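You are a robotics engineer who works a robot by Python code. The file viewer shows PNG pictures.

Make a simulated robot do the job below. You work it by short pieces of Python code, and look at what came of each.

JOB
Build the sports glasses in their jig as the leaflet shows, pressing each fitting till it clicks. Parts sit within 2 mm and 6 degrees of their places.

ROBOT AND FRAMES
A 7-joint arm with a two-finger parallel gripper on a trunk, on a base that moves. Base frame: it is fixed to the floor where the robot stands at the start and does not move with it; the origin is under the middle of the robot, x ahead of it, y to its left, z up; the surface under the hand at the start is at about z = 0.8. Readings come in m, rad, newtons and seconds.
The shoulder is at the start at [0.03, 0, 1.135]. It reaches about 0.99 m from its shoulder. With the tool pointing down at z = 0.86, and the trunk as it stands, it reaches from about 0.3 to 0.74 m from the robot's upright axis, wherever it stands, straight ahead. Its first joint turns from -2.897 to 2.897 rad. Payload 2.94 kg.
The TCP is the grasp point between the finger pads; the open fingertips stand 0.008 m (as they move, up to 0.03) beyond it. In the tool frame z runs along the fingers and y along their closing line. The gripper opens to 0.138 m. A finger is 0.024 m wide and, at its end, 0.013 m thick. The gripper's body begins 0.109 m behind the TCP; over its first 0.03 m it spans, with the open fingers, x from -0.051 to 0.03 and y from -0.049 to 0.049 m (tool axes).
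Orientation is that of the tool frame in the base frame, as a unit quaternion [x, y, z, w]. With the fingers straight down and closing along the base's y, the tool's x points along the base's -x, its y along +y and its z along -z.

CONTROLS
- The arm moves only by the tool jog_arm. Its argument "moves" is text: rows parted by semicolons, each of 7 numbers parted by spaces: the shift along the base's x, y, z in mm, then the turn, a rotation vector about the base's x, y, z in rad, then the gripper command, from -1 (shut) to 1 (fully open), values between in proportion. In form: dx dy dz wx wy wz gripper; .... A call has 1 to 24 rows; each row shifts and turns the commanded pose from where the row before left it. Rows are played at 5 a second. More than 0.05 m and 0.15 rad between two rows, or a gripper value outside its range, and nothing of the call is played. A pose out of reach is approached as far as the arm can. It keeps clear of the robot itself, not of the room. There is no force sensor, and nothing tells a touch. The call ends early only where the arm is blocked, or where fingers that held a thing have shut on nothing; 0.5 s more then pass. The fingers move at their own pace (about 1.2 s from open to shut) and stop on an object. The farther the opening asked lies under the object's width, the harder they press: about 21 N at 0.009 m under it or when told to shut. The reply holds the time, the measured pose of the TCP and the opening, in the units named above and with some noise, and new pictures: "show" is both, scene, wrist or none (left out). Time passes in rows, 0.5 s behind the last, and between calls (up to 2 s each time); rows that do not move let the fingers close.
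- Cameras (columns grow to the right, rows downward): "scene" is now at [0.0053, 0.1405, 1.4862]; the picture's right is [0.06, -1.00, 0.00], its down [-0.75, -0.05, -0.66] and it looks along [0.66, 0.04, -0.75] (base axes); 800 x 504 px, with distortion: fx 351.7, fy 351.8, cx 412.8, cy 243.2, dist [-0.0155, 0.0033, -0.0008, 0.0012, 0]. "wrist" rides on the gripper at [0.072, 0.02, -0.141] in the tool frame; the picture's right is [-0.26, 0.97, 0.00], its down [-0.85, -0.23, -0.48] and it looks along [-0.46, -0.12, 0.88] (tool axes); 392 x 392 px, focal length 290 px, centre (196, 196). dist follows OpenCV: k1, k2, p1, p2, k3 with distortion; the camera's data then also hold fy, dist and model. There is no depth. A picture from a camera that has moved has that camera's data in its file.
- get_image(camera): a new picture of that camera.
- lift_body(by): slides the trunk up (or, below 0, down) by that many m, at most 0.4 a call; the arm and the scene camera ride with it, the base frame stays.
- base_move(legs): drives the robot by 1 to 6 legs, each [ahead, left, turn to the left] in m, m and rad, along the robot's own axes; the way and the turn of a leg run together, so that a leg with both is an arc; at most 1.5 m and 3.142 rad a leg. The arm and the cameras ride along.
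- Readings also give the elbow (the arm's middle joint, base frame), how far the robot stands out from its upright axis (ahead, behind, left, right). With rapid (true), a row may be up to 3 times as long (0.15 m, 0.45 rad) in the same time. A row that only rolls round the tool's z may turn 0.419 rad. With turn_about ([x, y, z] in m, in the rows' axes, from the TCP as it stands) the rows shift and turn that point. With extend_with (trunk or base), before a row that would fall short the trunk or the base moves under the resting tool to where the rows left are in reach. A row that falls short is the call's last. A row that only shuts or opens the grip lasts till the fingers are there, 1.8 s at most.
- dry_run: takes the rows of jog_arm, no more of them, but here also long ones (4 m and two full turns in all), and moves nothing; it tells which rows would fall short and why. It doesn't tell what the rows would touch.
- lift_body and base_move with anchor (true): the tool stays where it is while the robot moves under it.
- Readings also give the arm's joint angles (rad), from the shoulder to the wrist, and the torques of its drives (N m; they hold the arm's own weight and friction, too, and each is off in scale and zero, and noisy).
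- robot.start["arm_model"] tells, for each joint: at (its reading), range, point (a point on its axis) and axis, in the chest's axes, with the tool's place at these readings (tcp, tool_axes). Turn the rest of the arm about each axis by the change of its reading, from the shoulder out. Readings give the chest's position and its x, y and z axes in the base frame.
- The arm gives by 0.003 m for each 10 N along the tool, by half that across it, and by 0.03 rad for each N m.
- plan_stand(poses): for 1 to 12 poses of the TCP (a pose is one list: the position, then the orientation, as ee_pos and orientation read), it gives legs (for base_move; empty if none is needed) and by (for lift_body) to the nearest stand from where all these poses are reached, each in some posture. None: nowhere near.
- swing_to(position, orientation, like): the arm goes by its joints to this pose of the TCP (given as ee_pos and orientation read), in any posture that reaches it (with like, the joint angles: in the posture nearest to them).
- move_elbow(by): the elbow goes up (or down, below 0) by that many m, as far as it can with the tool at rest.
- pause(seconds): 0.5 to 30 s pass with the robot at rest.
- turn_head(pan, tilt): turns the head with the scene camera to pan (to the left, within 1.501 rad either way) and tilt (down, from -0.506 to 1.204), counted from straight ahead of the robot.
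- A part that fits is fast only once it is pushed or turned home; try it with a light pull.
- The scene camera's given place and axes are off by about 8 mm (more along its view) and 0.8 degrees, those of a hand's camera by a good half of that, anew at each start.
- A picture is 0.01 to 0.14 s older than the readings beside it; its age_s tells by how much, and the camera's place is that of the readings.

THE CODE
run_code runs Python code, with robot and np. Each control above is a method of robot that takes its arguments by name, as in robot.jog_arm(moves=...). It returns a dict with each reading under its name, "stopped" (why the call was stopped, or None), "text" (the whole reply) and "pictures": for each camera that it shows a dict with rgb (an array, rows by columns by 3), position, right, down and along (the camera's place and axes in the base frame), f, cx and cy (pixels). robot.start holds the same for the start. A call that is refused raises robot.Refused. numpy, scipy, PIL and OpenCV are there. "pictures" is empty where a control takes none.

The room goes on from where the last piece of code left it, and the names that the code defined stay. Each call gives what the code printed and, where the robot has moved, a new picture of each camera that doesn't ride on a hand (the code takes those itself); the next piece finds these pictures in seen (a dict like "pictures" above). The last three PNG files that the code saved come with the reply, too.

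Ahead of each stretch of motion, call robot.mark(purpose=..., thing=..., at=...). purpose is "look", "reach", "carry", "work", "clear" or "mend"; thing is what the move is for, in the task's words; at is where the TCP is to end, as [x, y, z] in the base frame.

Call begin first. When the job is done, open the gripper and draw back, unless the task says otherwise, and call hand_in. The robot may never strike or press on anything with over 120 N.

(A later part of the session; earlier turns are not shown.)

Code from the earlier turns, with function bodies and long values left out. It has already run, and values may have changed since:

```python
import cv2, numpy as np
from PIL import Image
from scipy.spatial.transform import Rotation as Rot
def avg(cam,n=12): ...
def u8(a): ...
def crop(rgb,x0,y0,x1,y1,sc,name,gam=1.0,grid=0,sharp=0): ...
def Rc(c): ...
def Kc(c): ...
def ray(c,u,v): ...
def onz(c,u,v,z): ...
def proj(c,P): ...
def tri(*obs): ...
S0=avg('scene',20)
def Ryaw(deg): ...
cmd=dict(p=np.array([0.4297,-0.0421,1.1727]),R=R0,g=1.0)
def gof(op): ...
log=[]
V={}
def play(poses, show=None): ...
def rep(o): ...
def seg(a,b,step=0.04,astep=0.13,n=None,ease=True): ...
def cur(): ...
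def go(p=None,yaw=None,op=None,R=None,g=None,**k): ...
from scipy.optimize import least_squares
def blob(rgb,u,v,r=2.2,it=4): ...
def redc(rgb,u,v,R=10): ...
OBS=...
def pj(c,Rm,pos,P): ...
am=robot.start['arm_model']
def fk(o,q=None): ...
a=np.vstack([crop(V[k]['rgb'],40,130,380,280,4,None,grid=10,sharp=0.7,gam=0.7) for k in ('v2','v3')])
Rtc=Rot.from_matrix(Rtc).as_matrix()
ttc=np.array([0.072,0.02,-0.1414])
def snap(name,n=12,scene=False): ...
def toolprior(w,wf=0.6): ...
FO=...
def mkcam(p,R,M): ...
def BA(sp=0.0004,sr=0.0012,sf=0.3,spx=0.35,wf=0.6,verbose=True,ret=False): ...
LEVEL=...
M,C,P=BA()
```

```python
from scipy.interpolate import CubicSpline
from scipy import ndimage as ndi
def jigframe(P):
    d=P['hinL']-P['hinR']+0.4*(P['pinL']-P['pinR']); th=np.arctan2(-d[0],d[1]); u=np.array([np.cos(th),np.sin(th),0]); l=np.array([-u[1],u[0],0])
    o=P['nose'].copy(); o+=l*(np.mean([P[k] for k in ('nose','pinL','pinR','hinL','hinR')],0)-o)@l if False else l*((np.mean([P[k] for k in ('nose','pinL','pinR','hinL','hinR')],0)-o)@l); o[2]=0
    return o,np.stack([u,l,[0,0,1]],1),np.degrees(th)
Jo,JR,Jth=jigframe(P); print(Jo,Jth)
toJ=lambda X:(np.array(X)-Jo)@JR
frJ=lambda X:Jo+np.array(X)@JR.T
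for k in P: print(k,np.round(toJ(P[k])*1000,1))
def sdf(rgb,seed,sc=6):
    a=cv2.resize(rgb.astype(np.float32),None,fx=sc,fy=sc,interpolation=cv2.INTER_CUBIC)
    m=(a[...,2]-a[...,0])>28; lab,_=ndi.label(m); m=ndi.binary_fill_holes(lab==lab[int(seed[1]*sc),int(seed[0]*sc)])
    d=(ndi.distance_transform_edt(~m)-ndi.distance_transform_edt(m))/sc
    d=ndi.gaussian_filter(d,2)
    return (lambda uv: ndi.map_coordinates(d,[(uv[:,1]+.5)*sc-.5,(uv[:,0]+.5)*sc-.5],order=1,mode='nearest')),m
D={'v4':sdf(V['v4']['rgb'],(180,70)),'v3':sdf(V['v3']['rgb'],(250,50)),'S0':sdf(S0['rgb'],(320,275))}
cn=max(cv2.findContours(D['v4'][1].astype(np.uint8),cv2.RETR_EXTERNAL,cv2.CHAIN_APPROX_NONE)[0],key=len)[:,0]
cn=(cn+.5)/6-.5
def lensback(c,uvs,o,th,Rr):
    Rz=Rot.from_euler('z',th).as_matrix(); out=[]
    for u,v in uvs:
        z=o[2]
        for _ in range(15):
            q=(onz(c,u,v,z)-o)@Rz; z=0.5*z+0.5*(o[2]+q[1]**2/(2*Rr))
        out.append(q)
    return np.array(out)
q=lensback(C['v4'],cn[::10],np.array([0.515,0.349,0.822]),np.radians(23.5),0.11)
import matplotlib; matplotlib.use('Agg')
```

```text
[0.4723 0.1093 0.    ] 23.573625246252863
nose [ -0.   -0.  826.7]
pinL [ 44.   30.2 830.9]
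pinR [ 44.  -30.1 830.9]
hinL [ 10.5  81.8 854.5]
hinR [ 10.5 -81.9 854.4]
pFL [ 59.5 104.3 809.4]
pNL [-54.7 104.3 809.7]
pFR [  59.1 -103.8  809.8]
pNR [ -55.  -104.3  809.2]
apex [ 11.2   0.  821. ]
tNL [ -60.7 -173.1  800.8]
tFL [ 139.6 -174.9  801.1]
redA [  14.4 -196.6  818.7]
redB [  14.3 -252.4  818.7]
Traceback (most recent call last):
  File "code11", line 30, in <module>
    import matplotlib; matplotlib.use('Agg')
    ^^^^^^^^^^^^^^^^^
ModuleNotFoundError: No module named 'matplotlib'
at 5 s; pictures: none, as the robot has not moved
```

```python
# half outline (l>=0) from top centre round to notch
i0=[i for i in range(len(q)) if q[i,1]*q[(i+1)%len(q),1]<0]; print(i0,q[i0])
h=np.roll(q,-(i0[1]+1),0); h=h[h[:,1]>0]
if h[0,0]<h[-1,0]: h=h[::-1]
sarc=np.r_[0,np.cumsum(np.linalg.norm(np.diff(h[:,:2],axis=0),axis=1))]
NK=23; tt=np.linspace(0,sarc[-1],NK); H0=np.stack([np.interp(tt,sarc,h[:,0]),np.interp(tt,sarc,h[:,1])],1); H0[0,1]=H0[-1,1]=0
def full(H): return np.vstack([H,(H[-2::-1]*[1,-1])])
F=full(H0); T=CubicSpline(np.arange(len(F)),F,bc_type='periodic')(np.arange(NK),1); N0=np.stack([T[:,1],-T[:,0]],1); N0/=np.linalg.norm(N0,axis=1)[:,None]
def outline(H,k,n=4):
    F=full(H); xy=CubicSpline(np.arange(len(F)),F,bc_type='periodic')(np.arange(0,len(F)-1,1/n))
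    return np.c_[xy,k[0]*(xy[:,1]/0.075)**2+k[1]*(xy[:,1]/0.075)**4+k[2]*((xy[:,0]+0.025)/0.04)**2]
def silres(c,f,X,nz,t):
    a=pj(c,Rc(c),c['position'],X+nz*t/2); b=pj(c,Rc(c),c['position'],X-nz*t/2)
    return np.maximum(f(a),f(b)),(a+b)/2
def lensX(x):
    O=outline(H0+N0*x[9:,None],x[6:9]); R=Rot.from_euler('xyz',[x[4],x[5],np.radians(23.5)+x[3]]); o=np.array([0.515,0.349,0.822])+x[:3]
    return O,R,o
def lres(x):
    O,R,o=lensX(x); X=R.apply(O)+o; r=[]
    for k,wt in (('v4',1),('v3',1),('S0',0.7)):
        d,uv=silres(C[k],D[k][0],X,np.array([0,0,1.]),0.0025)
        if k=='v3': d=d[msk3]
        r.append(d*wt/0.3)
    r+=[x[9:]/0.004,x[4:6]/[0.03,0.01],x[7:9]/[0.003,0.002]]
    return np.concatenate(r)
x0=np.zeros(9+NK); x0[6]=0.026; msk3=lensX(x0)[0][:,1]<-0.024
s=least_squares(lres,x0,x_scale=1e-3,diff_step=None); print(np.sqrt(np.mean(s.fun**2))*0.3,s.x[:9]); LO,LR,Lo=lensX(s.x); LX=s.x
print(Lo,LR.as_euler('xyz',degrees=True)); print(np.round(LO[:89:2]*1000,1).tolist())
def overlay(c,polys,x0,y0,x1,y1,sc,name,gam=0.6,grid=0):
    im=crop(c['rgb'],x0,y0,x1,y1,sc,None,gam=gam,sharp=0.7,grid=grid)
    cols=[(255,0,0),(0,255,0),(255,255,0),(0,255,255),(255,0,255)]
    for i,X in enumerate(polys):
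        uv=(proj(c,X)-[x0,y0]+.5)*sc-.5
        if len(uv)>2: cv2.polylines(im,[np.round(uv*16).astype(np.int32)],True,cols[i%5],1,cv2.LINE_AA,4)
        else:
            for p in uv: cv2.drawMarker(im,tuple(np.round(p).astype(int).tolist()),cols[i%5],cv2.MARKER_CROSS,12,1)
    if name: Image.fromarray(im).save(name)
    return im
print('notch',LR.apply(LO[88])+Lo,'top',LR.apply(LO[0])+Lo)
Oj=LO-LO[88]+[0.007,0,0.821]
overlay(C['v2'],[frJ(Oj)],110,40,260,270,6,'a.png')
overlay(C['v3'],[frJ(Oj)],110,160,230,330,7,'b.png')
overlay(C['v1'],[frJ(Oj)],180,0,340,180,7,'c.png')
```

```text
[109, 244] [[-0.0166  0.0004  0.    ]
 [ 0.007  -0.0003  0.    ]]
0.3407390318525297 [-0.0034  0.0017 -0.0022 -0.0041  0.0341 -0.0118  0.0218 -0.0018  0.0009]
[0.5116 0.3507 0.8198] [ 1.9521 -0.6751 23.2629]
[[9.1, 0.0, 0.7], [9.7, 5.7, 0.8], [11.0, 11.1, 1.2], [12.2, 16.1, 1.8], [13.2, 21.0, 2.6], [14.1, 26.3, 3.5], [14.9, 31.8, 4.8], [15.5, 37.1, 6.2], [15.8, 42.5, 7.8], [15.7, 47.8, 9.5], [15.3, 53.2, 11.4], [14.7, 58.6, 13.5], [13.2, 63.9, 15.7], [10.5, 68.8, 17.8], [6.6, 72.6, 19.4], [2.0, 74.7, 20.2], [-3.0, 75.5, 20.5], [-8.0, 75.8, 20.5], [-13.1, 75.9, 20.4], [-18.3, 75.9, 20.4], [-23.4, 75.6, 20.2], [-28.3, 74.7, 19.8], [-33.0, 73.2, 19.1], [-37.6, 71.2, 18.2], [-42.1, 68.9, 17.2], [-46.4, 66.3, 16.1], [-50.6, 63.3, 15.0], [-54.4, 60.1, 13.7], [-58.0, 56.7, 12.5], [-61.2, 53.4, 11.3], [-63.2, 49.5, 10.0], [-63.5, 44.7, 8.3], [-61.9, 39.7, 6.8], [-58.4, 35.7, 5.5], [-54.2, 32.3, 4.5], [-50.0, 29.0, 3.6], [-45.8, 25.9, 2.8], [-41.4, 23.0, 2.2], [-36.9, 20.3, 1.7], [-32.3, 17.4, 1.2], [-27.9, 14.8, 0.8], [-23.7, 12.5, 0.6], [-19.5, 9.5, 0.4], [-15.4, 5.2, 0.2], [-13.5, 0.0, 0.1]]
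notch [0.4993 0.3454 0.8197] top [0.52   0.3543 0.8206]
at 5 s; pictures: a.png, b.png, c.png
```

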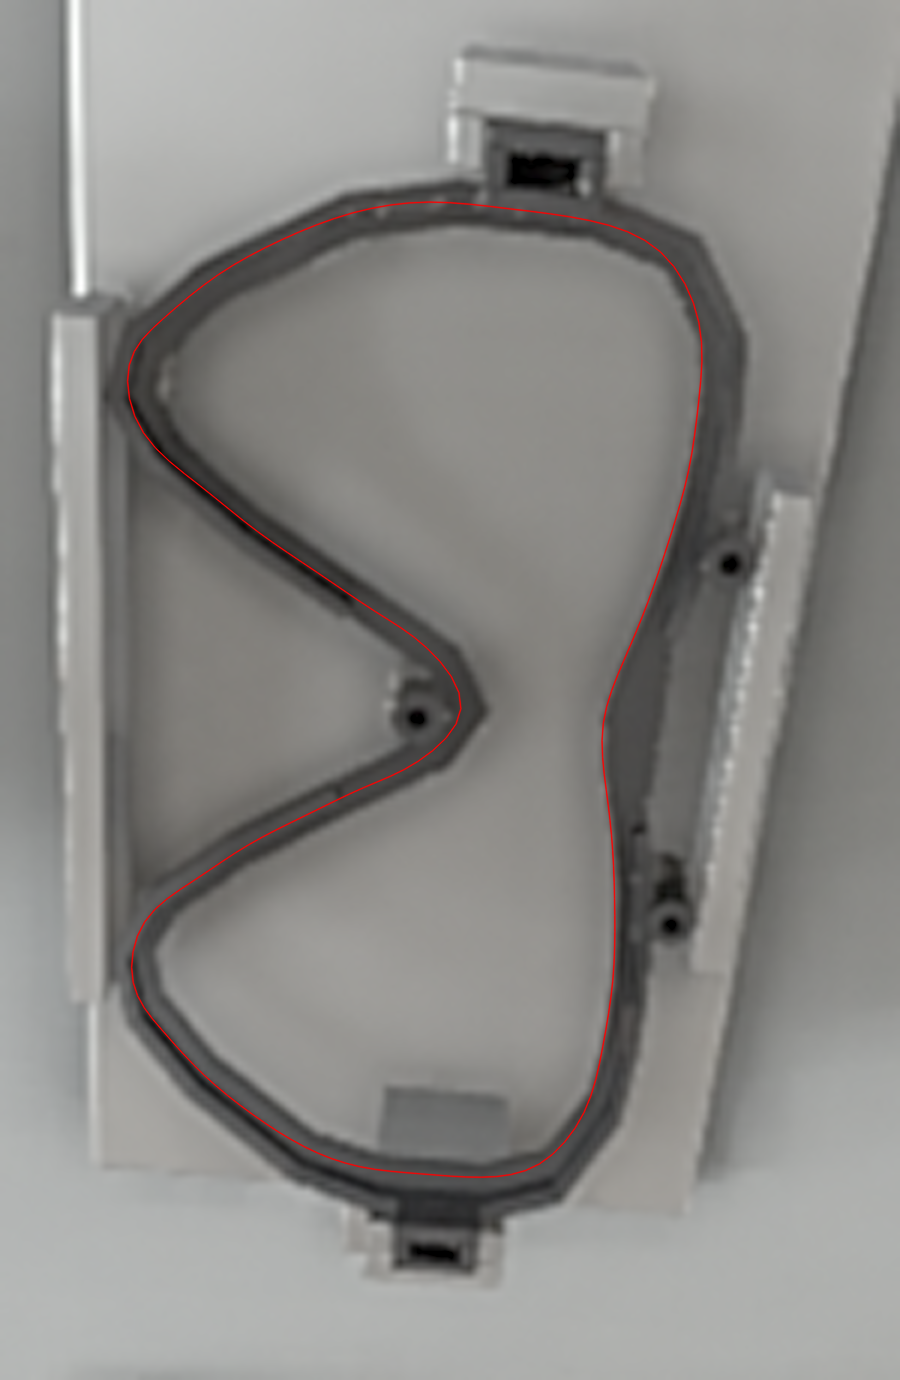

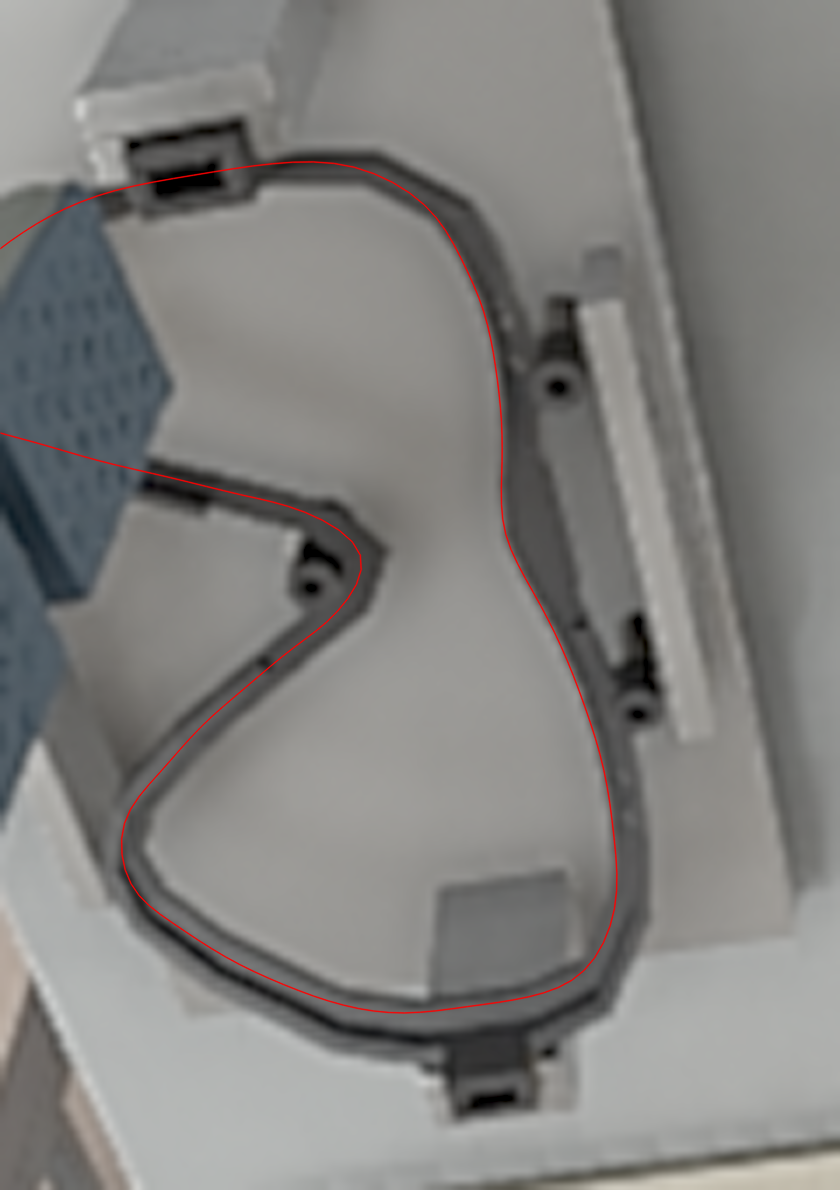

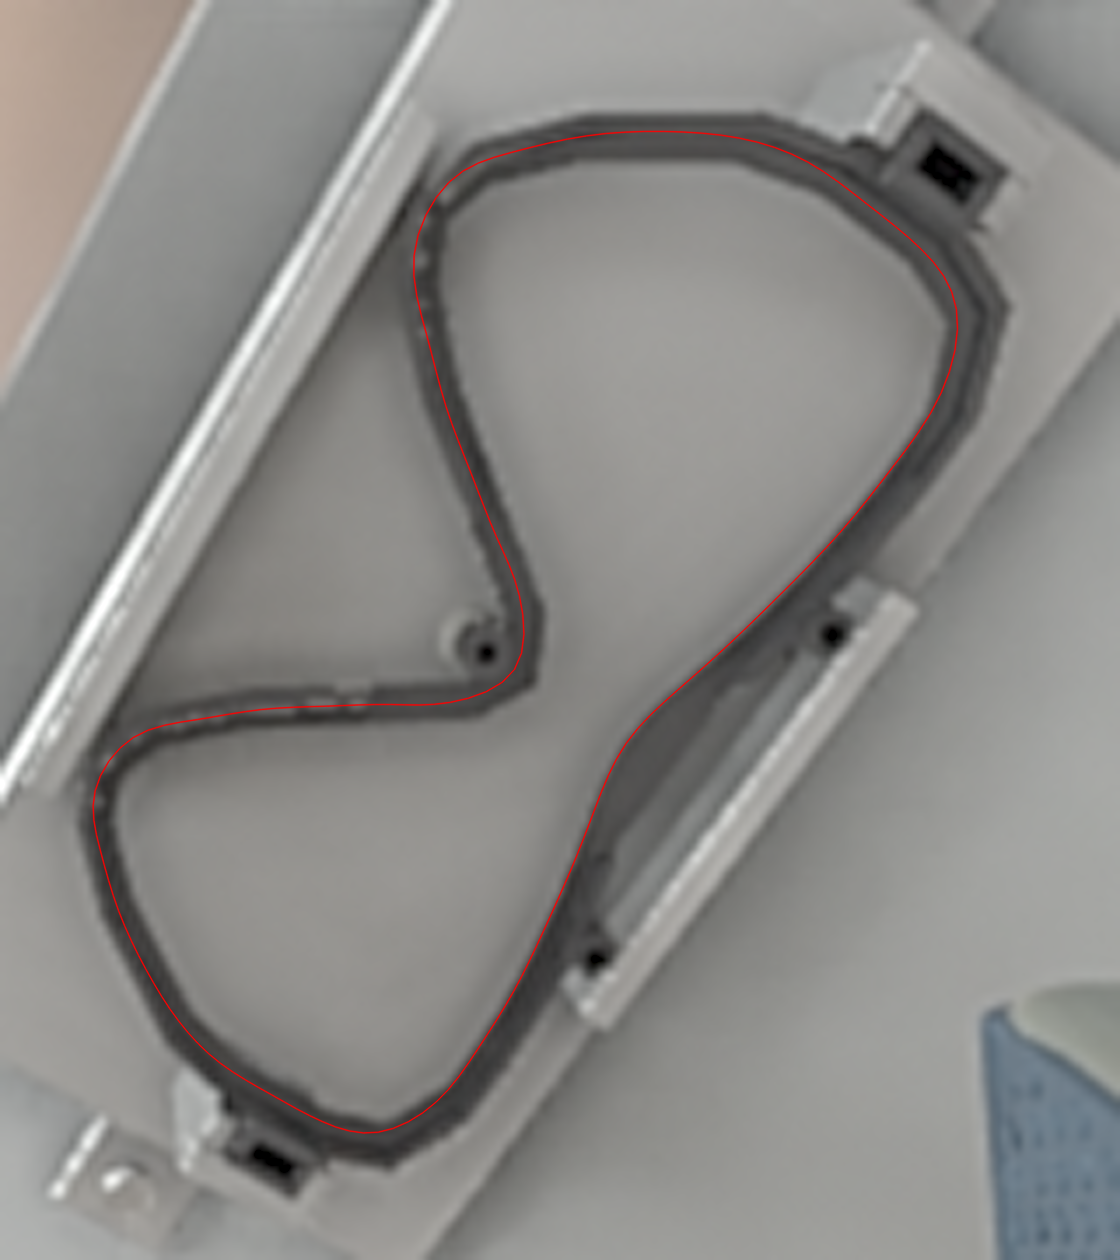

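```python
print('lip end',toJ(tri((C['v2'],166,171.5),(C['v3'],147.5,254),(C['v4'],145.5,320))[0]))
print('lip end top',toJ(tri((C['v2'],216,177.5),(C['v3'],192.3,248.5),(C['v4'],183.3,313.5))[0]))
G=Lo+LR.apply([-0.0059,0,0]); print(G)
go([G[0],G[1],0.866],yaw=23.3-90,op=0.05,step=0.02)
w=snap('v5',16); crop(w['rgb'],60,0,340,300,5,'a.png',grid=10,sharp=0.7,gam=0.7)
```

```text
lip end [-0.0111 -0.0145  0.8248]
lip end top [ 0.0376 -0.0166  0.8241]
[0.5062 0.3484 0.8198]
t 6.6 ee [0.5056 0.3489 0.8661] err mm [-0.6  0.5  0.1] dR mrad [-1.1 -1.7 -2.4] op 0.0497 tq [0.08, -19.47, -2.85, -5.17, 0.19, -0.18, -0.11]
at 7 s; pictures: scene, a.png
```

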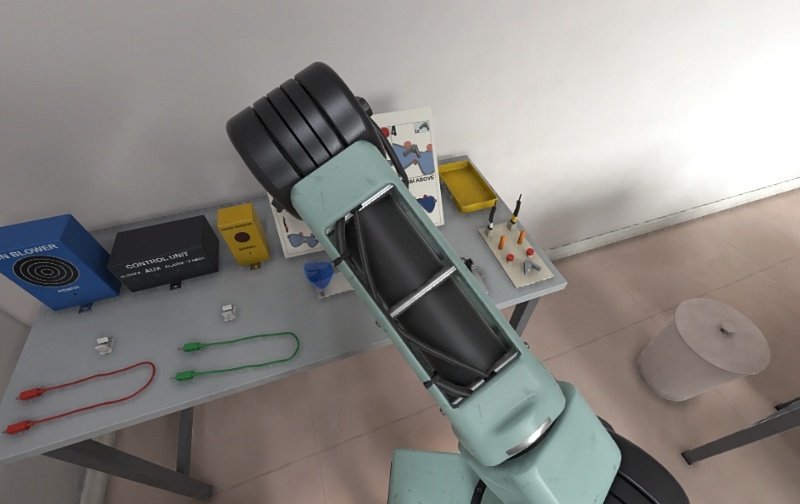

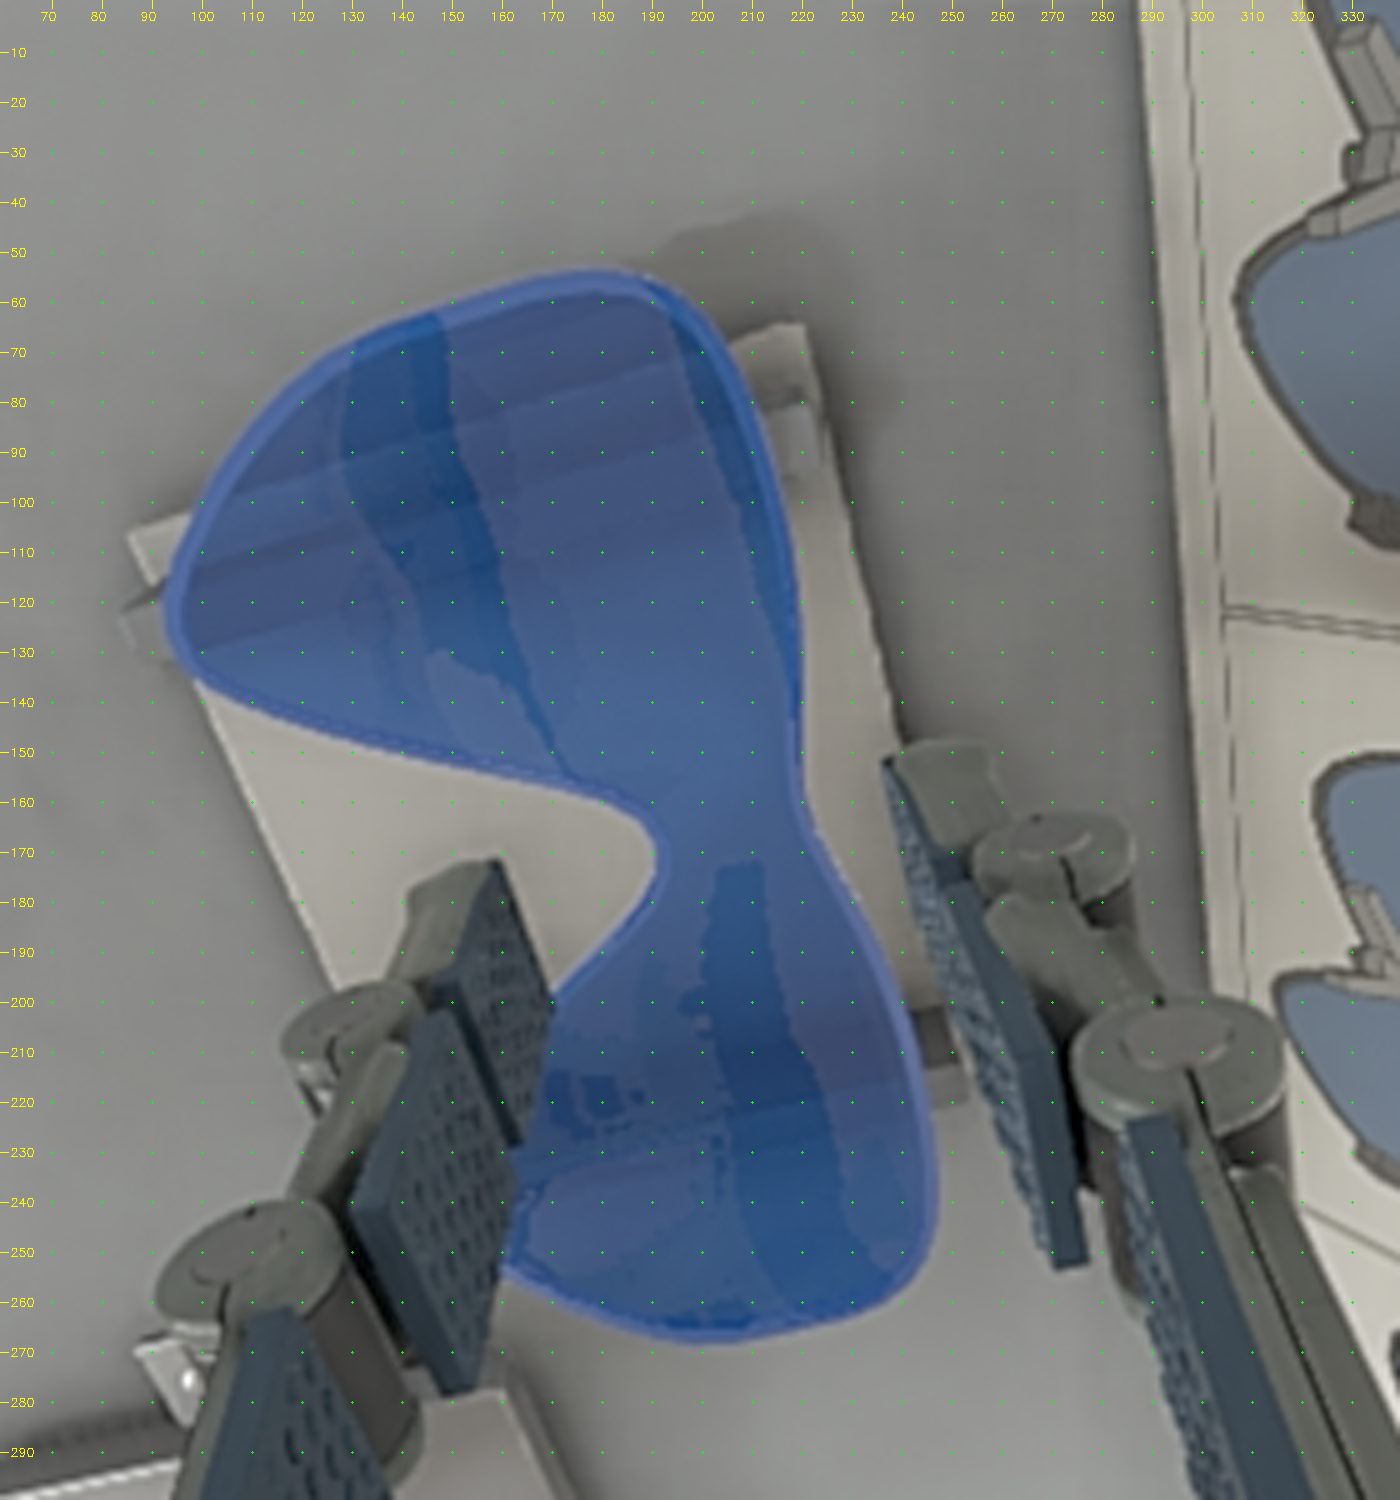

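```python
OBS['sNL']=dict(v4=(111.3,68.3),v5=(84.5,106.5),S0=(317.8,298.7))
OBS['sFL']=dict(v4=(223,31.8),v5=(220,64))
OBS['tab']=dict(v3=(113.3,119),v5=(86.3,269.3))
OBS['pFL']['v5']=(160.5,277.3)
FO[0.0497]=[(1,-1,0,159.3,171),(-1,-1,0,170.7,200.7),(1,1,0,235.8,151.7),(1,-1,1,149.5,195.5),(-1,-1,1,164.5,228),(1,1,1,247,171)]
M,C,P=BA()
def sdf(rgb,seed,sc=6,th=28):
    a=cv2.resize(rgb.astype(np.float32),None,fx=sc,fy=sc,interpolation=cv2.INTER_CUBIC)
    m=(a[...,2]-a[...,1])>th; lab,_=ndi.label(m); m=ndi.binary_fill_holes(lab==lab[int(seed[1]*sc),int(seed[0]*sc)])
    d=(ndi.distance_transform_edt(~m)-ndi.distance_transform_edt(m))/sc
    d=ndi.gaussian_filter(d,2)
    return (lambda uv: ndi.map_coordinates(d,[(uv[:,1]+.5)*sc-.5,(uv[:,0]+.5)*sc-.5],order=1,mode='nearest')),m
print(V['v5']['rgb'][50:62,170].round(),V['v5']['rgb'][220,150], S0['rgb'][256:266,320].round())
D={'v4':sdf(V['v4']['rgb'],(180,70),th=27),'v3':sdf(V['v3']['rgb'],(250,50),th=27),'S0':sdf(S0['rgb'],(320,275),th=25),'v5':sdf(V['v5']['rgb'],(180,100),th=27)}
VW=(('v4',1),('v3',1),('S0',0.7),('v5',1))
def pert(c,d):
    c2=dict(c); Rm=Rot.from_rotvec(d[3:]).as_matrix()@Rc(c); c2.update(position=c['position']+d[:3],right=Rm[:,0],down=Rm[:,1],along=Rm[:,2]); return c2
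X=LR.apply(LO)+Lo; uv=proj(C['v5'],X); msk5=~((uv[:,0]<175)&(uv[:,1]>194)&(uv[:,1]<258))
def lres(x,t):
    O,R,o=lensX(x[:9+NK]); X=R.apply(O)+o; r=[]; e=x[9+NK:].reshape(-1,7)
    for i,(k,wt) in enumerate(VW):
        d,uv=silres(pert(C[k],e[i,:6]),D[k][0],X,np.array([0,0,1.]),t); d=d+e[i,6]*1000
        if k=='v3': d=d[msk3]
        if k=='v5': d=d[msk5]
        r+=[d*wt/0.5,e[i]/([0.0003]*3+[0.0008]*3+[0.00015])/(3 if k=='S0' else 1)]
    r+=[x[9:9+NK]/0.004,x[4:6]/[0.03,0.01],x[7:9]/[0.003,0.002]]
    return np.concatenate(r)
for t in (0.001,0.004,0.0025):
    s=least_squares(lres,np.r_[LX,np.zeros(28)],x_scale=1e-3,args=(t,)); LO,LR,Lo=lensX(s.x[:9+NK])
    sd=np.sqrt(np.diag(np.linalg.inv(s.jac.T@s.jac)))
    print(t,2*s.cost,s.x[:9],sd[:6],Lo,LR.as_euler('xyz',degrees=True),LO[:,1].max(),np.ptp(LO[:,0]))
print(np.round(LO[:89:4]*1000,1).tolist())
c=C['v5']; print('tcp',c['tp'])
for i in (4,84,-4,-84): print(np.round(c['tR'].inv().apply(LR.apply(LO[i])+Lo-c['tp'])*1000,1))
```

```text
cost 148.7 dof 161 mount [ 0.0082 -0.0018 -0.0032 -0.006  -0.0032  0.0058 -0.0453] sd [0.0004 0.0003 0.0015 0.0017 0.0018 0.001  0.2945] 
 finger w,L,dy,dyb [0.0117 0.0318 0.0006 0.0019] ztip [0.0083 0.0228 0.0285 0.0299] rms 0.49881894365437796
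S0 [-1.3 -6.  -4.7 -0.5 -0.   1.5]
v0 [-0.1 -0.2 -0.1 -0.5  0.6 -0.5]
v1 [ 0.   0.1 -0.1  0.2  0.3  0.2]
v2 [ 0.3 -0.1  0.2  0.4 -1.  -0.7]
v3 [-0.5  0.2  0.1 -0.7  0.8  0.4]
v4 [ 0.2 -0.3  0.1 -0.6 -0.4  0.5]
v5 [ 0.   0.2 -0.1  0.2 -0.1  0.1]
nose [0.4723 0.1094 0.8271] {'v0': (0.8, 0.6)}
pinL [0.5005 0.1547 0.8314] {}
pinR [0.5246 0.0995 0.8314] {}
hinL [0.4491 0.1886 0.8549] {}
hinR [0.5146 0.0386 0.8548] {}
pFL [0.4851 0.2287 0.8099] {'v3': (-1.3, 0.1)}
pNL [0.3806 0.1831 0.8102] {'S0': (0.3, 0.6)}
pFR [0.5679 0.038  0.8103] {'v2': (-0.6, -0.3)}
pNR [ 0.4636 -0.008   0.8097] {'v3': (-1.0, 0.7)}
apex [0.4825 0.1139 0.8215] {}
tNL [ 0.4859 -0.0733  0.8013] {'v1': (-0.6, 0.3)}
tFL [0.6701 0.005  0.8016] {'v0': (-0.8, -0.3)}
redA [ 0.5641 -0.0649  0.8192] {}
redB [ 0.5863 -0.1161  0.8192] {}
sNL [0.4219 0.3765 0.8067] {}
sFL [0.509  0.415  0.8091] {}
tab [0.4148 0.223  0.8033] {}
[[ 95.  97.  95.]
 [ 94.  96.  94.]
 [ 94.  95.  95.]
 [ 90.  93. 101.]
 [ 80.  88. 111.]
 [ 59.  74. 114.]
 [ 49.  70. 121.]
 [ 49.  71. 125.]
 [ 48.  70. 122.]
 [ 41.  62. 109.]
 [ 34.  53.  96.]
 [ 34.  51.  92.]] [29.25   37.3125 42.875 ] [[ 92.  93.  93.]
 [ 92.  93.  93.]
 [ 91.  92.  92.]
 [ 91.  92.  93.]
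 [ 88.  91.  97.]
 [ 82.  89. 109.]
 [ 56.  67. 102.]
 [ 48.  62. 102.]
 [ 51.  66. 105.]
 [ 50.  66. 103.]]
0.001 60.57022219290557 [-0.0038  0.0012 -0.0042 -0.      0.0059  0.0033  0.019   0.0022 -0.    ] [0.0004 0.0003 0.0007 0.0009 0.0029 0.0051] [0.5112 0.3502 0.8178] [ 0.3402  0.1914 23.4973] 0.07550154313432143 0.08001015943439574
0.004 74.03365416024734 [-0.0037  0.0013 -0.0046 -0.0001  0.0102  0.0028  0.0183  0.002  -0.0001] [0.0004 0.0003 0.0007 0.0009 0.003  0.0051] [0.5113 0.3503 0.8174] [ 0.5857  0.1601 23.4965] 0.07558430894999012 0.07979548570214005
0.0025 64.23255744265211 [-0.0038  0.0013 -0.0044 -0.0001  0.0081  0.0033  0.0186  0.0021 -0.0001] [0.0004 0.0003 0.0007 0.0009 0.0029 0.0051] [0.5112 0.3503 0.8176] [ 0.4646  0.188  23.4971] 0.07554719075790253 0.0799126174420642
[[9.4, 0.0, -0.0], [11.2, 11.0, 0.4], [13.7, 20.9, 1.4], [15.4, 31.7, 3.3], [16.2, 42.4, 6.1], [15.6, 53.2, 9.8], [13.4, 64.0, 14.6], [6.5, 72.5, 19.2], [-3.0, 75.2, 20.9], [-13.1, 75.5, 21.0], [-23.4, 75.2, 20.9], [-33.0, 73.0, 19.5], [-42.0, 68.7, 17.1], [-50.5, 63.3, 14.3], [-58.1, 56.8, 11.3], [-63.3, 49.5, 8.5], [-61.9, 39.7, 5.3], [-54.1, 32.4, 3.5], [-45.8, 25.9, 2.2], [-36.8, 20.4, 1.4], [-27.8, 15.0, 0.7], [-19.3, 9.7, 0.3], [-13.1, 0.0, -0.0]]
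tcp [0.5063 0.3476 0.8657]
[11.7 16.7 47.8]
[ 10.2 -13.8  47.7]
[-10.3  16.8  48. ]
[ -9.2 -13.7  47.9]
at 7 s; pictures: none, as the robot has not moved
```

```python
LX=s.x[:9+NK]
Jo,JR,Jth=jigframe(P)
def rep(o):
    e=np.array(o['ee_pos']); p,R=fk(o); dR=(R*cmd['R'].inv()).as_rotvec()
    print('t %.1f cmd'%o['clock'],cmd['p'],'ee-cmd',np.round((e-cmd['p'])*1000,1),'fk-cmd',np.round((p-cmd['p'])*1000,1),'dR',np.round(dR*1000,1),'op %.4f'%o['opening'],'tq',o['joint torques'])
G=Lo+LR.apply([-0.0058,0,0]); print(G)
go([G[0],G[1],0.8463],yaw=23.5-90,step=0.008)
w=snap('v6',8)
go(op=0.025,n=3)
w=snap('v7',16); crop(w['rgb'],60,40,300,300,5,'a.png',grid=10,sharp=0.7,gam=0.7)
```

```text
[0.5059 0.348  0.8176]
t 7.6 cmd [0.5059 0.348  0.8463] ee-cmd [-0.1 -1.8  0.1] fk-cmd [ 0.9 -2.4  0.5] dR [-0.6 -3.9  0.8] op 0.0497 tq [0.38, -19.63, -2.66, -5.42, 0.08, 0.09, -0.09]
t 8.9 cmd [0.5059 0.348  0.8463] ee-cmd [-0.  -1.8  0.3] fk-cmd [ 0.2 -1.6  0.3] dR [ 0.6 -2.6  2. ] op 0.0354 tq [0.79, -19.92, -2.35, -5.0, 0.16, -0.13, -0.09]
at 9 s; pictures: scene, a.png
```

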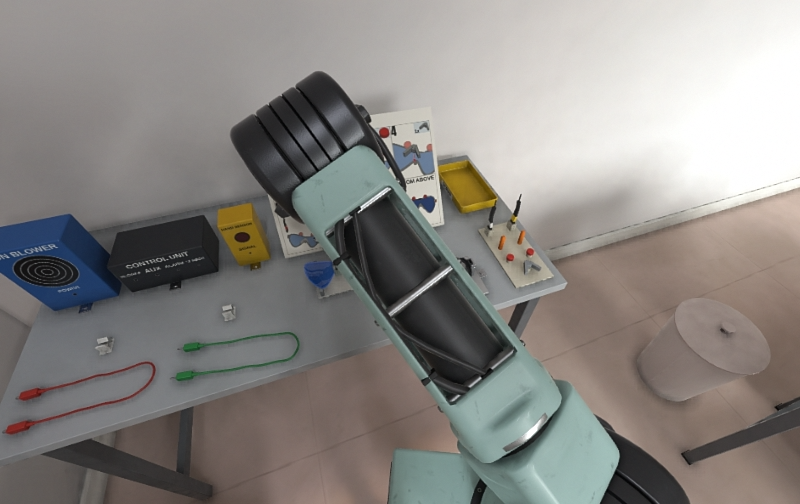

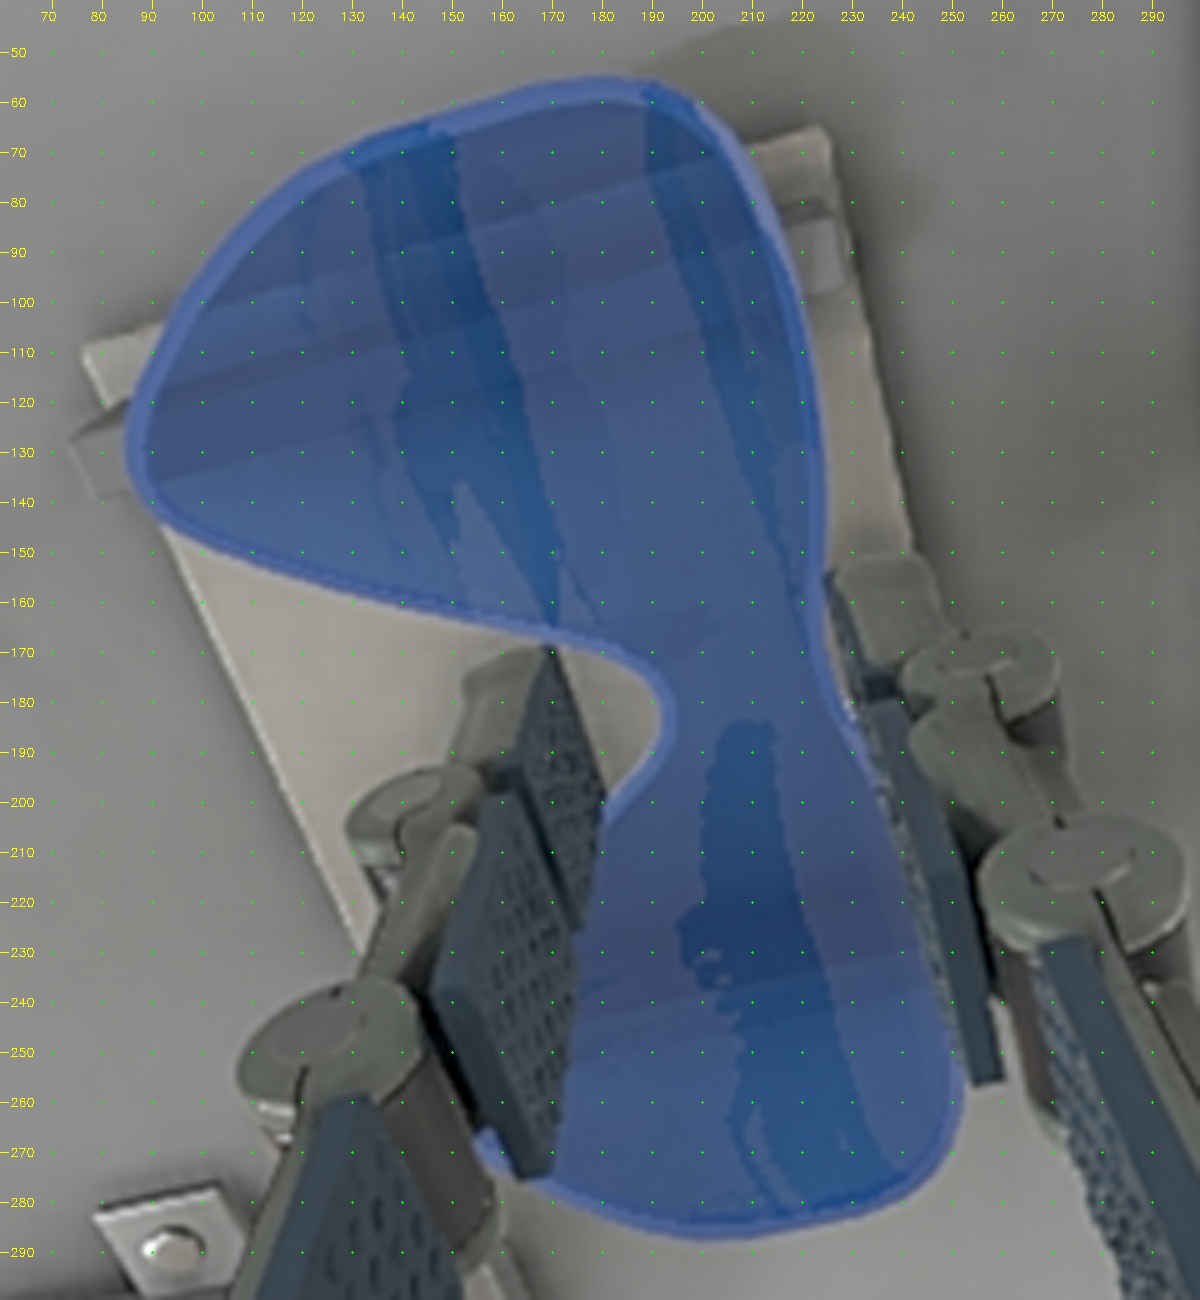

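```python
def lens_in(c,rgb,R0_,o0,seed=(170,110),mask=None,verbose=True):
    f,_=sdf(rgb,seed,th=27)
    uv=proj(c,R0_.apply(LO)+o0); m=(uv.min(1)>3)&(uv.max(1)<388)
    if mask is not None: m&=mask(uv)
    def r(x):
        X=(Rot.from_rotvec(x[3:6])*R0_).apply(LO)+o0+x[:3]
        return np.r_[(silres(c,f,X,np.array([0,0,1.]),0.0025)[0][m]+x[6]*1000)/0.4,x[6]/0.00015]
    s=least_squares(r,np.zeros(7),x_scale=1e-3); s=least_squares(r,s.x,x_scale=1e-3,loss='cauchy')
    if verbose: print('lens fit med',np.median(np.abs(s.fun))*0.4,'n',m.sum(),'sd',np.round(np.sqrt(np.diag(np.linalg.inv(s.jac.T@s.jac)))*1000,1))
    return Rot.from_rotvec(s.x[3:6])*R0_,o0+s.x[:3]
CT=mkcam(np.zeros(3),Rot.identity(),M)
hm=lambda uv: ~((uv[:,0]<186)&(uv[:,1]>194)&(uv[:,1]<280))
Rn=Ryaw(-90).inv()
for k in ('v6','v7'):
    Rl,ol=lens_in(CT,V[k]['rgb'],Rn,np.array([0,0.006,0.029]),mask=hm); print(k,ol*1000,np.degrees((Rl*Rn.inv()).as_rotvec()))
# seat of the lens in the frame: fit ledge inner edge
Tj=frJ([0.009+0.0131-0.0058,0,0]); print(Tj)
robot.mark(purpose='carry',thing='lens',at=[Tj[0],Tj[1],0.857])
def path(pts,step=0.035):
    a=cur(); out=[]
    for b in pts:
        st=b[3] if len(b)>3 else step
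        b=(np.array(b[0],float),a[1] if b[1] is None else (Ryaw(b[1]) if np.isscalar(b[1]) else b[1]),a[2] if b[2] is None else gof(b[2]))
        out+=seg(a,b,step=st); a=b
    return play(out)
p0=cmd['p'].copy(); d=(Tj-p0)*[1,1,0]
path([(p0+[0,0,0.008],None,None),(p0+[0,0,0.03],None,None),(p0+0.08*d+[0,0,0.052],None,None),(p0+0.2*d+[0,0,0.06],None,None),(p0+0.88*d+[0,0,0.058],Jth-90,None,0.04),(p0+0.98*d+[0,0,0.052],None,None),(p0+d+[0,0,0.036],None,None)])
w=snap('v8',16); crop(w['rgb'],60,20,300,300,5,'a.png',grid=10,sharp=0.7,gam=0.6)
Rl,ol=lens_in(CT,w['rgb'],Rl,ol,mask=hm); print(ol*1000,np.degrees((Rl*Rn.inv()).as_rotvec()))
```

```text
lens fit med 0.10425491454492637 n 142 sd [0.1 0.1 0.3 3.9 2.1 0.9 0.1]
v6 [ 1.1812  6.1795 29.375 ] [0.046  0.4367 0.2236]
lens fit med 0.13918772058644796 n 142 sd [0.1 0.1 0.3 4.3 2.4 1.1 0.1]
v7 [ 0.0809  6.3778 29.5035] [ 0.2393 -0.1495  0.3867]
[0.4872 0.1159 0.    ]
t 11.4 cmd [0.4872 0.1159 0.8823] ee-cmd [ 0.9 -0.1  0.2] fk-cmd [ 1.2 -1.5  0.2] dR [-3.9  1.9  2.1] op 0.0354 tq [-0.5, -15.66, -2.65, -4.4, 0.05, -0.12, 0.01]
lens fit med 0.1879017592722607 n 141 sd [0.1 0.1 0.4 5.3 3.  1.4 0.2]
[-0.0969  6.321  30.3601] [ 0.2831 -0.1955  0.6101]
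at 11 s; pictures: scene, a.png
```

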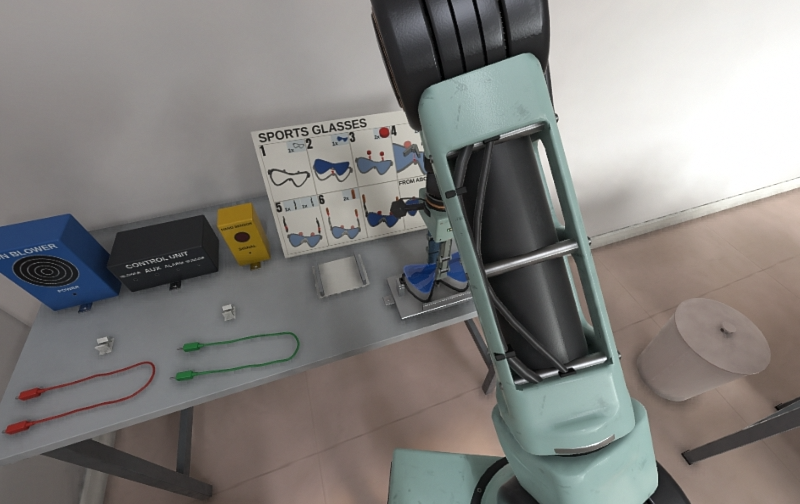

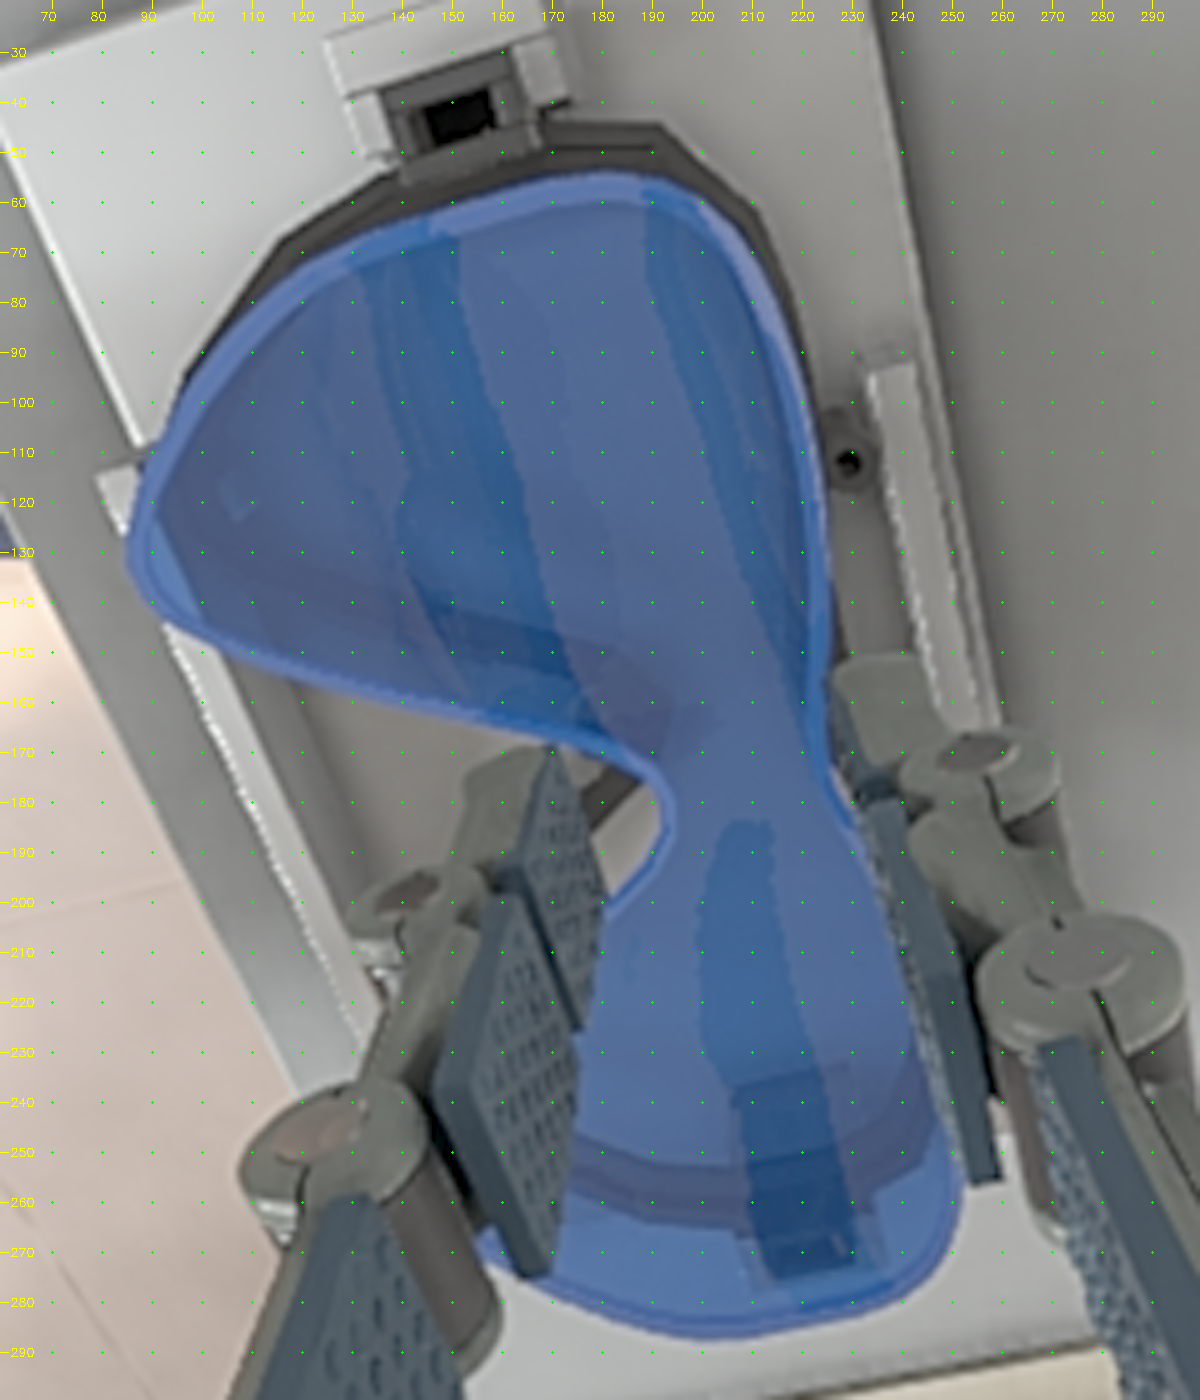

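```python
OBS['pinL']['v8']=(229.2,112); OBS['hinL']['v8']=(151.3,43); OBS['apex']['v8']=(195.5,161.5); OBS['hinR']['v8']=(221.8,270.5)
OBS['barL']=dict(v8=(242,91.5),v2=(245.2,122.3),v1=(310.8,86.7),v3=(198,202))
OBS['nbarL']=dict(v8=(78.3,114),v2=(118.2,91.7),v3=(85,209.3))
M,C,P=BA(); Jo,JR,Jth=jigframe(P)
Tn=np.roll(LO,-1,0)-np.roll(LO,1,0); Nn=np.stack([Tn[:,1],-Tn[:,0]],1); Nn/=np.linalg.norm(Nn,axis=1)[:,None]
zl=lambda l: LX[6]*(l/0.075)**2+LX[7]*(l/0.075)**4
def ring(du,off,z):
    xy=LO[:,:2]+Nn*off; return frJ(np.c_[xy[:,0]+du,xy[:,1],z+zl(xy[:,1])])
def edgepts(c,du,off,z,sgn):
    g=c['rgb'].mean(2); a=proj(c,ring(du,off,z)); t=np.roll(a,-1,0)-np.roll(a,1,0); n=np.stack([t[:,1],-t[:,0]],1); n/=np.linalg.norm(n,axis=1)[:,None]
    b=proj(c,ring(du,off+0.001,z)); n*=np.sign(((b-a)*n).sum(1))[:,None]
    ss=np.arange(-3,3.01,0.1); Q=a[:,None]+n[:,None]*ss[None,:,None]
    pr=ndi.map_coordinates(g,[Q[...,1],Q[...,0]],order=3); gr=np.gradient(pr,axis=1)*sgn; i=gr.argmax(1)
    return a+n*ss[i][:,None],n,(i>2)&(i<len(ss)-3)
for sgn,off0 in ((-1,-0.0025),(1,0.003)):
    E={k:edgepts(C[k],0.0221,off0,0.821,sgn) for k in ('v1','v2','v3')}
    def r(x):
        out=[]
        for k,(e,n,ok) in E.items():
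            ok=ok&((np.abs(LO[:,1])>0.035)|(LO[:,0]<-0.035)|(sgn<0))
            if k=='v3': ok=ok&~((LO[:,1]>0.01)&(LO[:,0]<0.0))
            d=[((proj(C[k],ring(x[0],x[1],z))-e)*n).sum(1)*sgn for z in (x[2],x[3])]
            out.append(np.maximum(*d)[ok]/0.4)
        return np.concatenate(out)
    s=least_squares(r,[0.0221,off0,0.822,0.818],x_scale=1e-3,loss='cauchy'); print(sgn,s.x,np.median(np.abs(s.fun))*0.4)
c=C['v8']; print('lens origin in J',toJ(c['tp']+c['tR'].apply(ol)),(Rot.from_matrix(JR).inv()*c['tR']*Rl).as_rotvec(degrees=True))
overlay(c,[ring(0.0221,0,0.8215),ring(0.0221,0.003,0.825)],60,20,300,300,5,'a.png')
```

```text
cost 177.7 dof 177 mount [ 0.0082 -0.002  -0.003  -0.0065 -0.0025  0.0057 -0.0875] sd [0.0004 0.0003 0.0015 0.0016 0.0017 0.001  0.2951] 
 finger w,L,dy,dyb [0.0117 0.0317 0.0005 0.0019] ztip [0.0082 0.0227 0.0284 0.0298] rms 0.4993574795805321
S0 [-1.  -5.8 -5.1 -0.8 -0.4  1.8]
v0 [-0.  -0.1 -0.1 -0.5  0.6 -0.5]
v1 [0.1 0.2 0.  0.3 0.3 0.3]
v2 [ 0.4  0.1  0.3  0.2 -1.1 -0.8]
v3 [-0.4  0.3  0.2 -0.8  1.   0.5]
v4 [ 0.2 -0.3  0.1 -0.6 -0.4  0.6]
v5 [ 0.   0.1 -0.1  0.2 -0.1  0.1]
v8 [-0.2 -0.2 -0.4  0.4 -0.1 -0.1]
nose [0.4725 0.1095 0.8273] {'v0': (0.8, 0.6)}
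pinL [0.5005 0.1548 0.8316] {'v8': (0.6, 0.2)}
pinR [0.5248 0.0996 0.8316] {}
hinL [0.4494 0.1887 0.8549] {}
hinR [0.515  0.0386 0.855 ] {}
pFL [0.4852 0.2288 0.8101] {'v3': (-1.3, 0.1)}
pNL [0.3808 0.1831 0.8104] {'S0': (0.3, 0.6)}
pFR [0.5681 0.0382 0.8106] {'v2': (-0.6, -0.3)}
pNR [ 0.4638 -0.0079  0.8099] {'v3': (-1.0, 0.6)}
apex [0.483  0.1137 0.8215] {'v8': (-0.7, -1.1)}
tNL [ 0.4862 -0.0731  0.8016] {'v1': (-0.6, 0.3)}
tFL [0.6702 0.0052 0.8019] {'v0': (-0.8, -0.3)}
redA [ 0.5643 -0.0647  0.8195] {}
redB [ 0.5865 -0.1158  0.8195] {}
sNL [0.422  0.3763 0.8068] {}
sFL [0.5091 0.4148 0.8092] {}
tab [0.415  0.223  0.8034] {}
barL [0.5065 0.1682 0.8279] {}
nbarL [0.4019 0.1395 0.8324] {}
-1 [ 0.0222 -0.0022  0.8217  0.8214] 0.25694200712207654
1 [0.0224 0.0036 0.823  0.82  ] 0.48107344348310943
lens origin in J [ 0.0222 -0.0014  0.8513] [-0.3165  0.4433 -0.5366]
at 11 s; pictures: a.png
```

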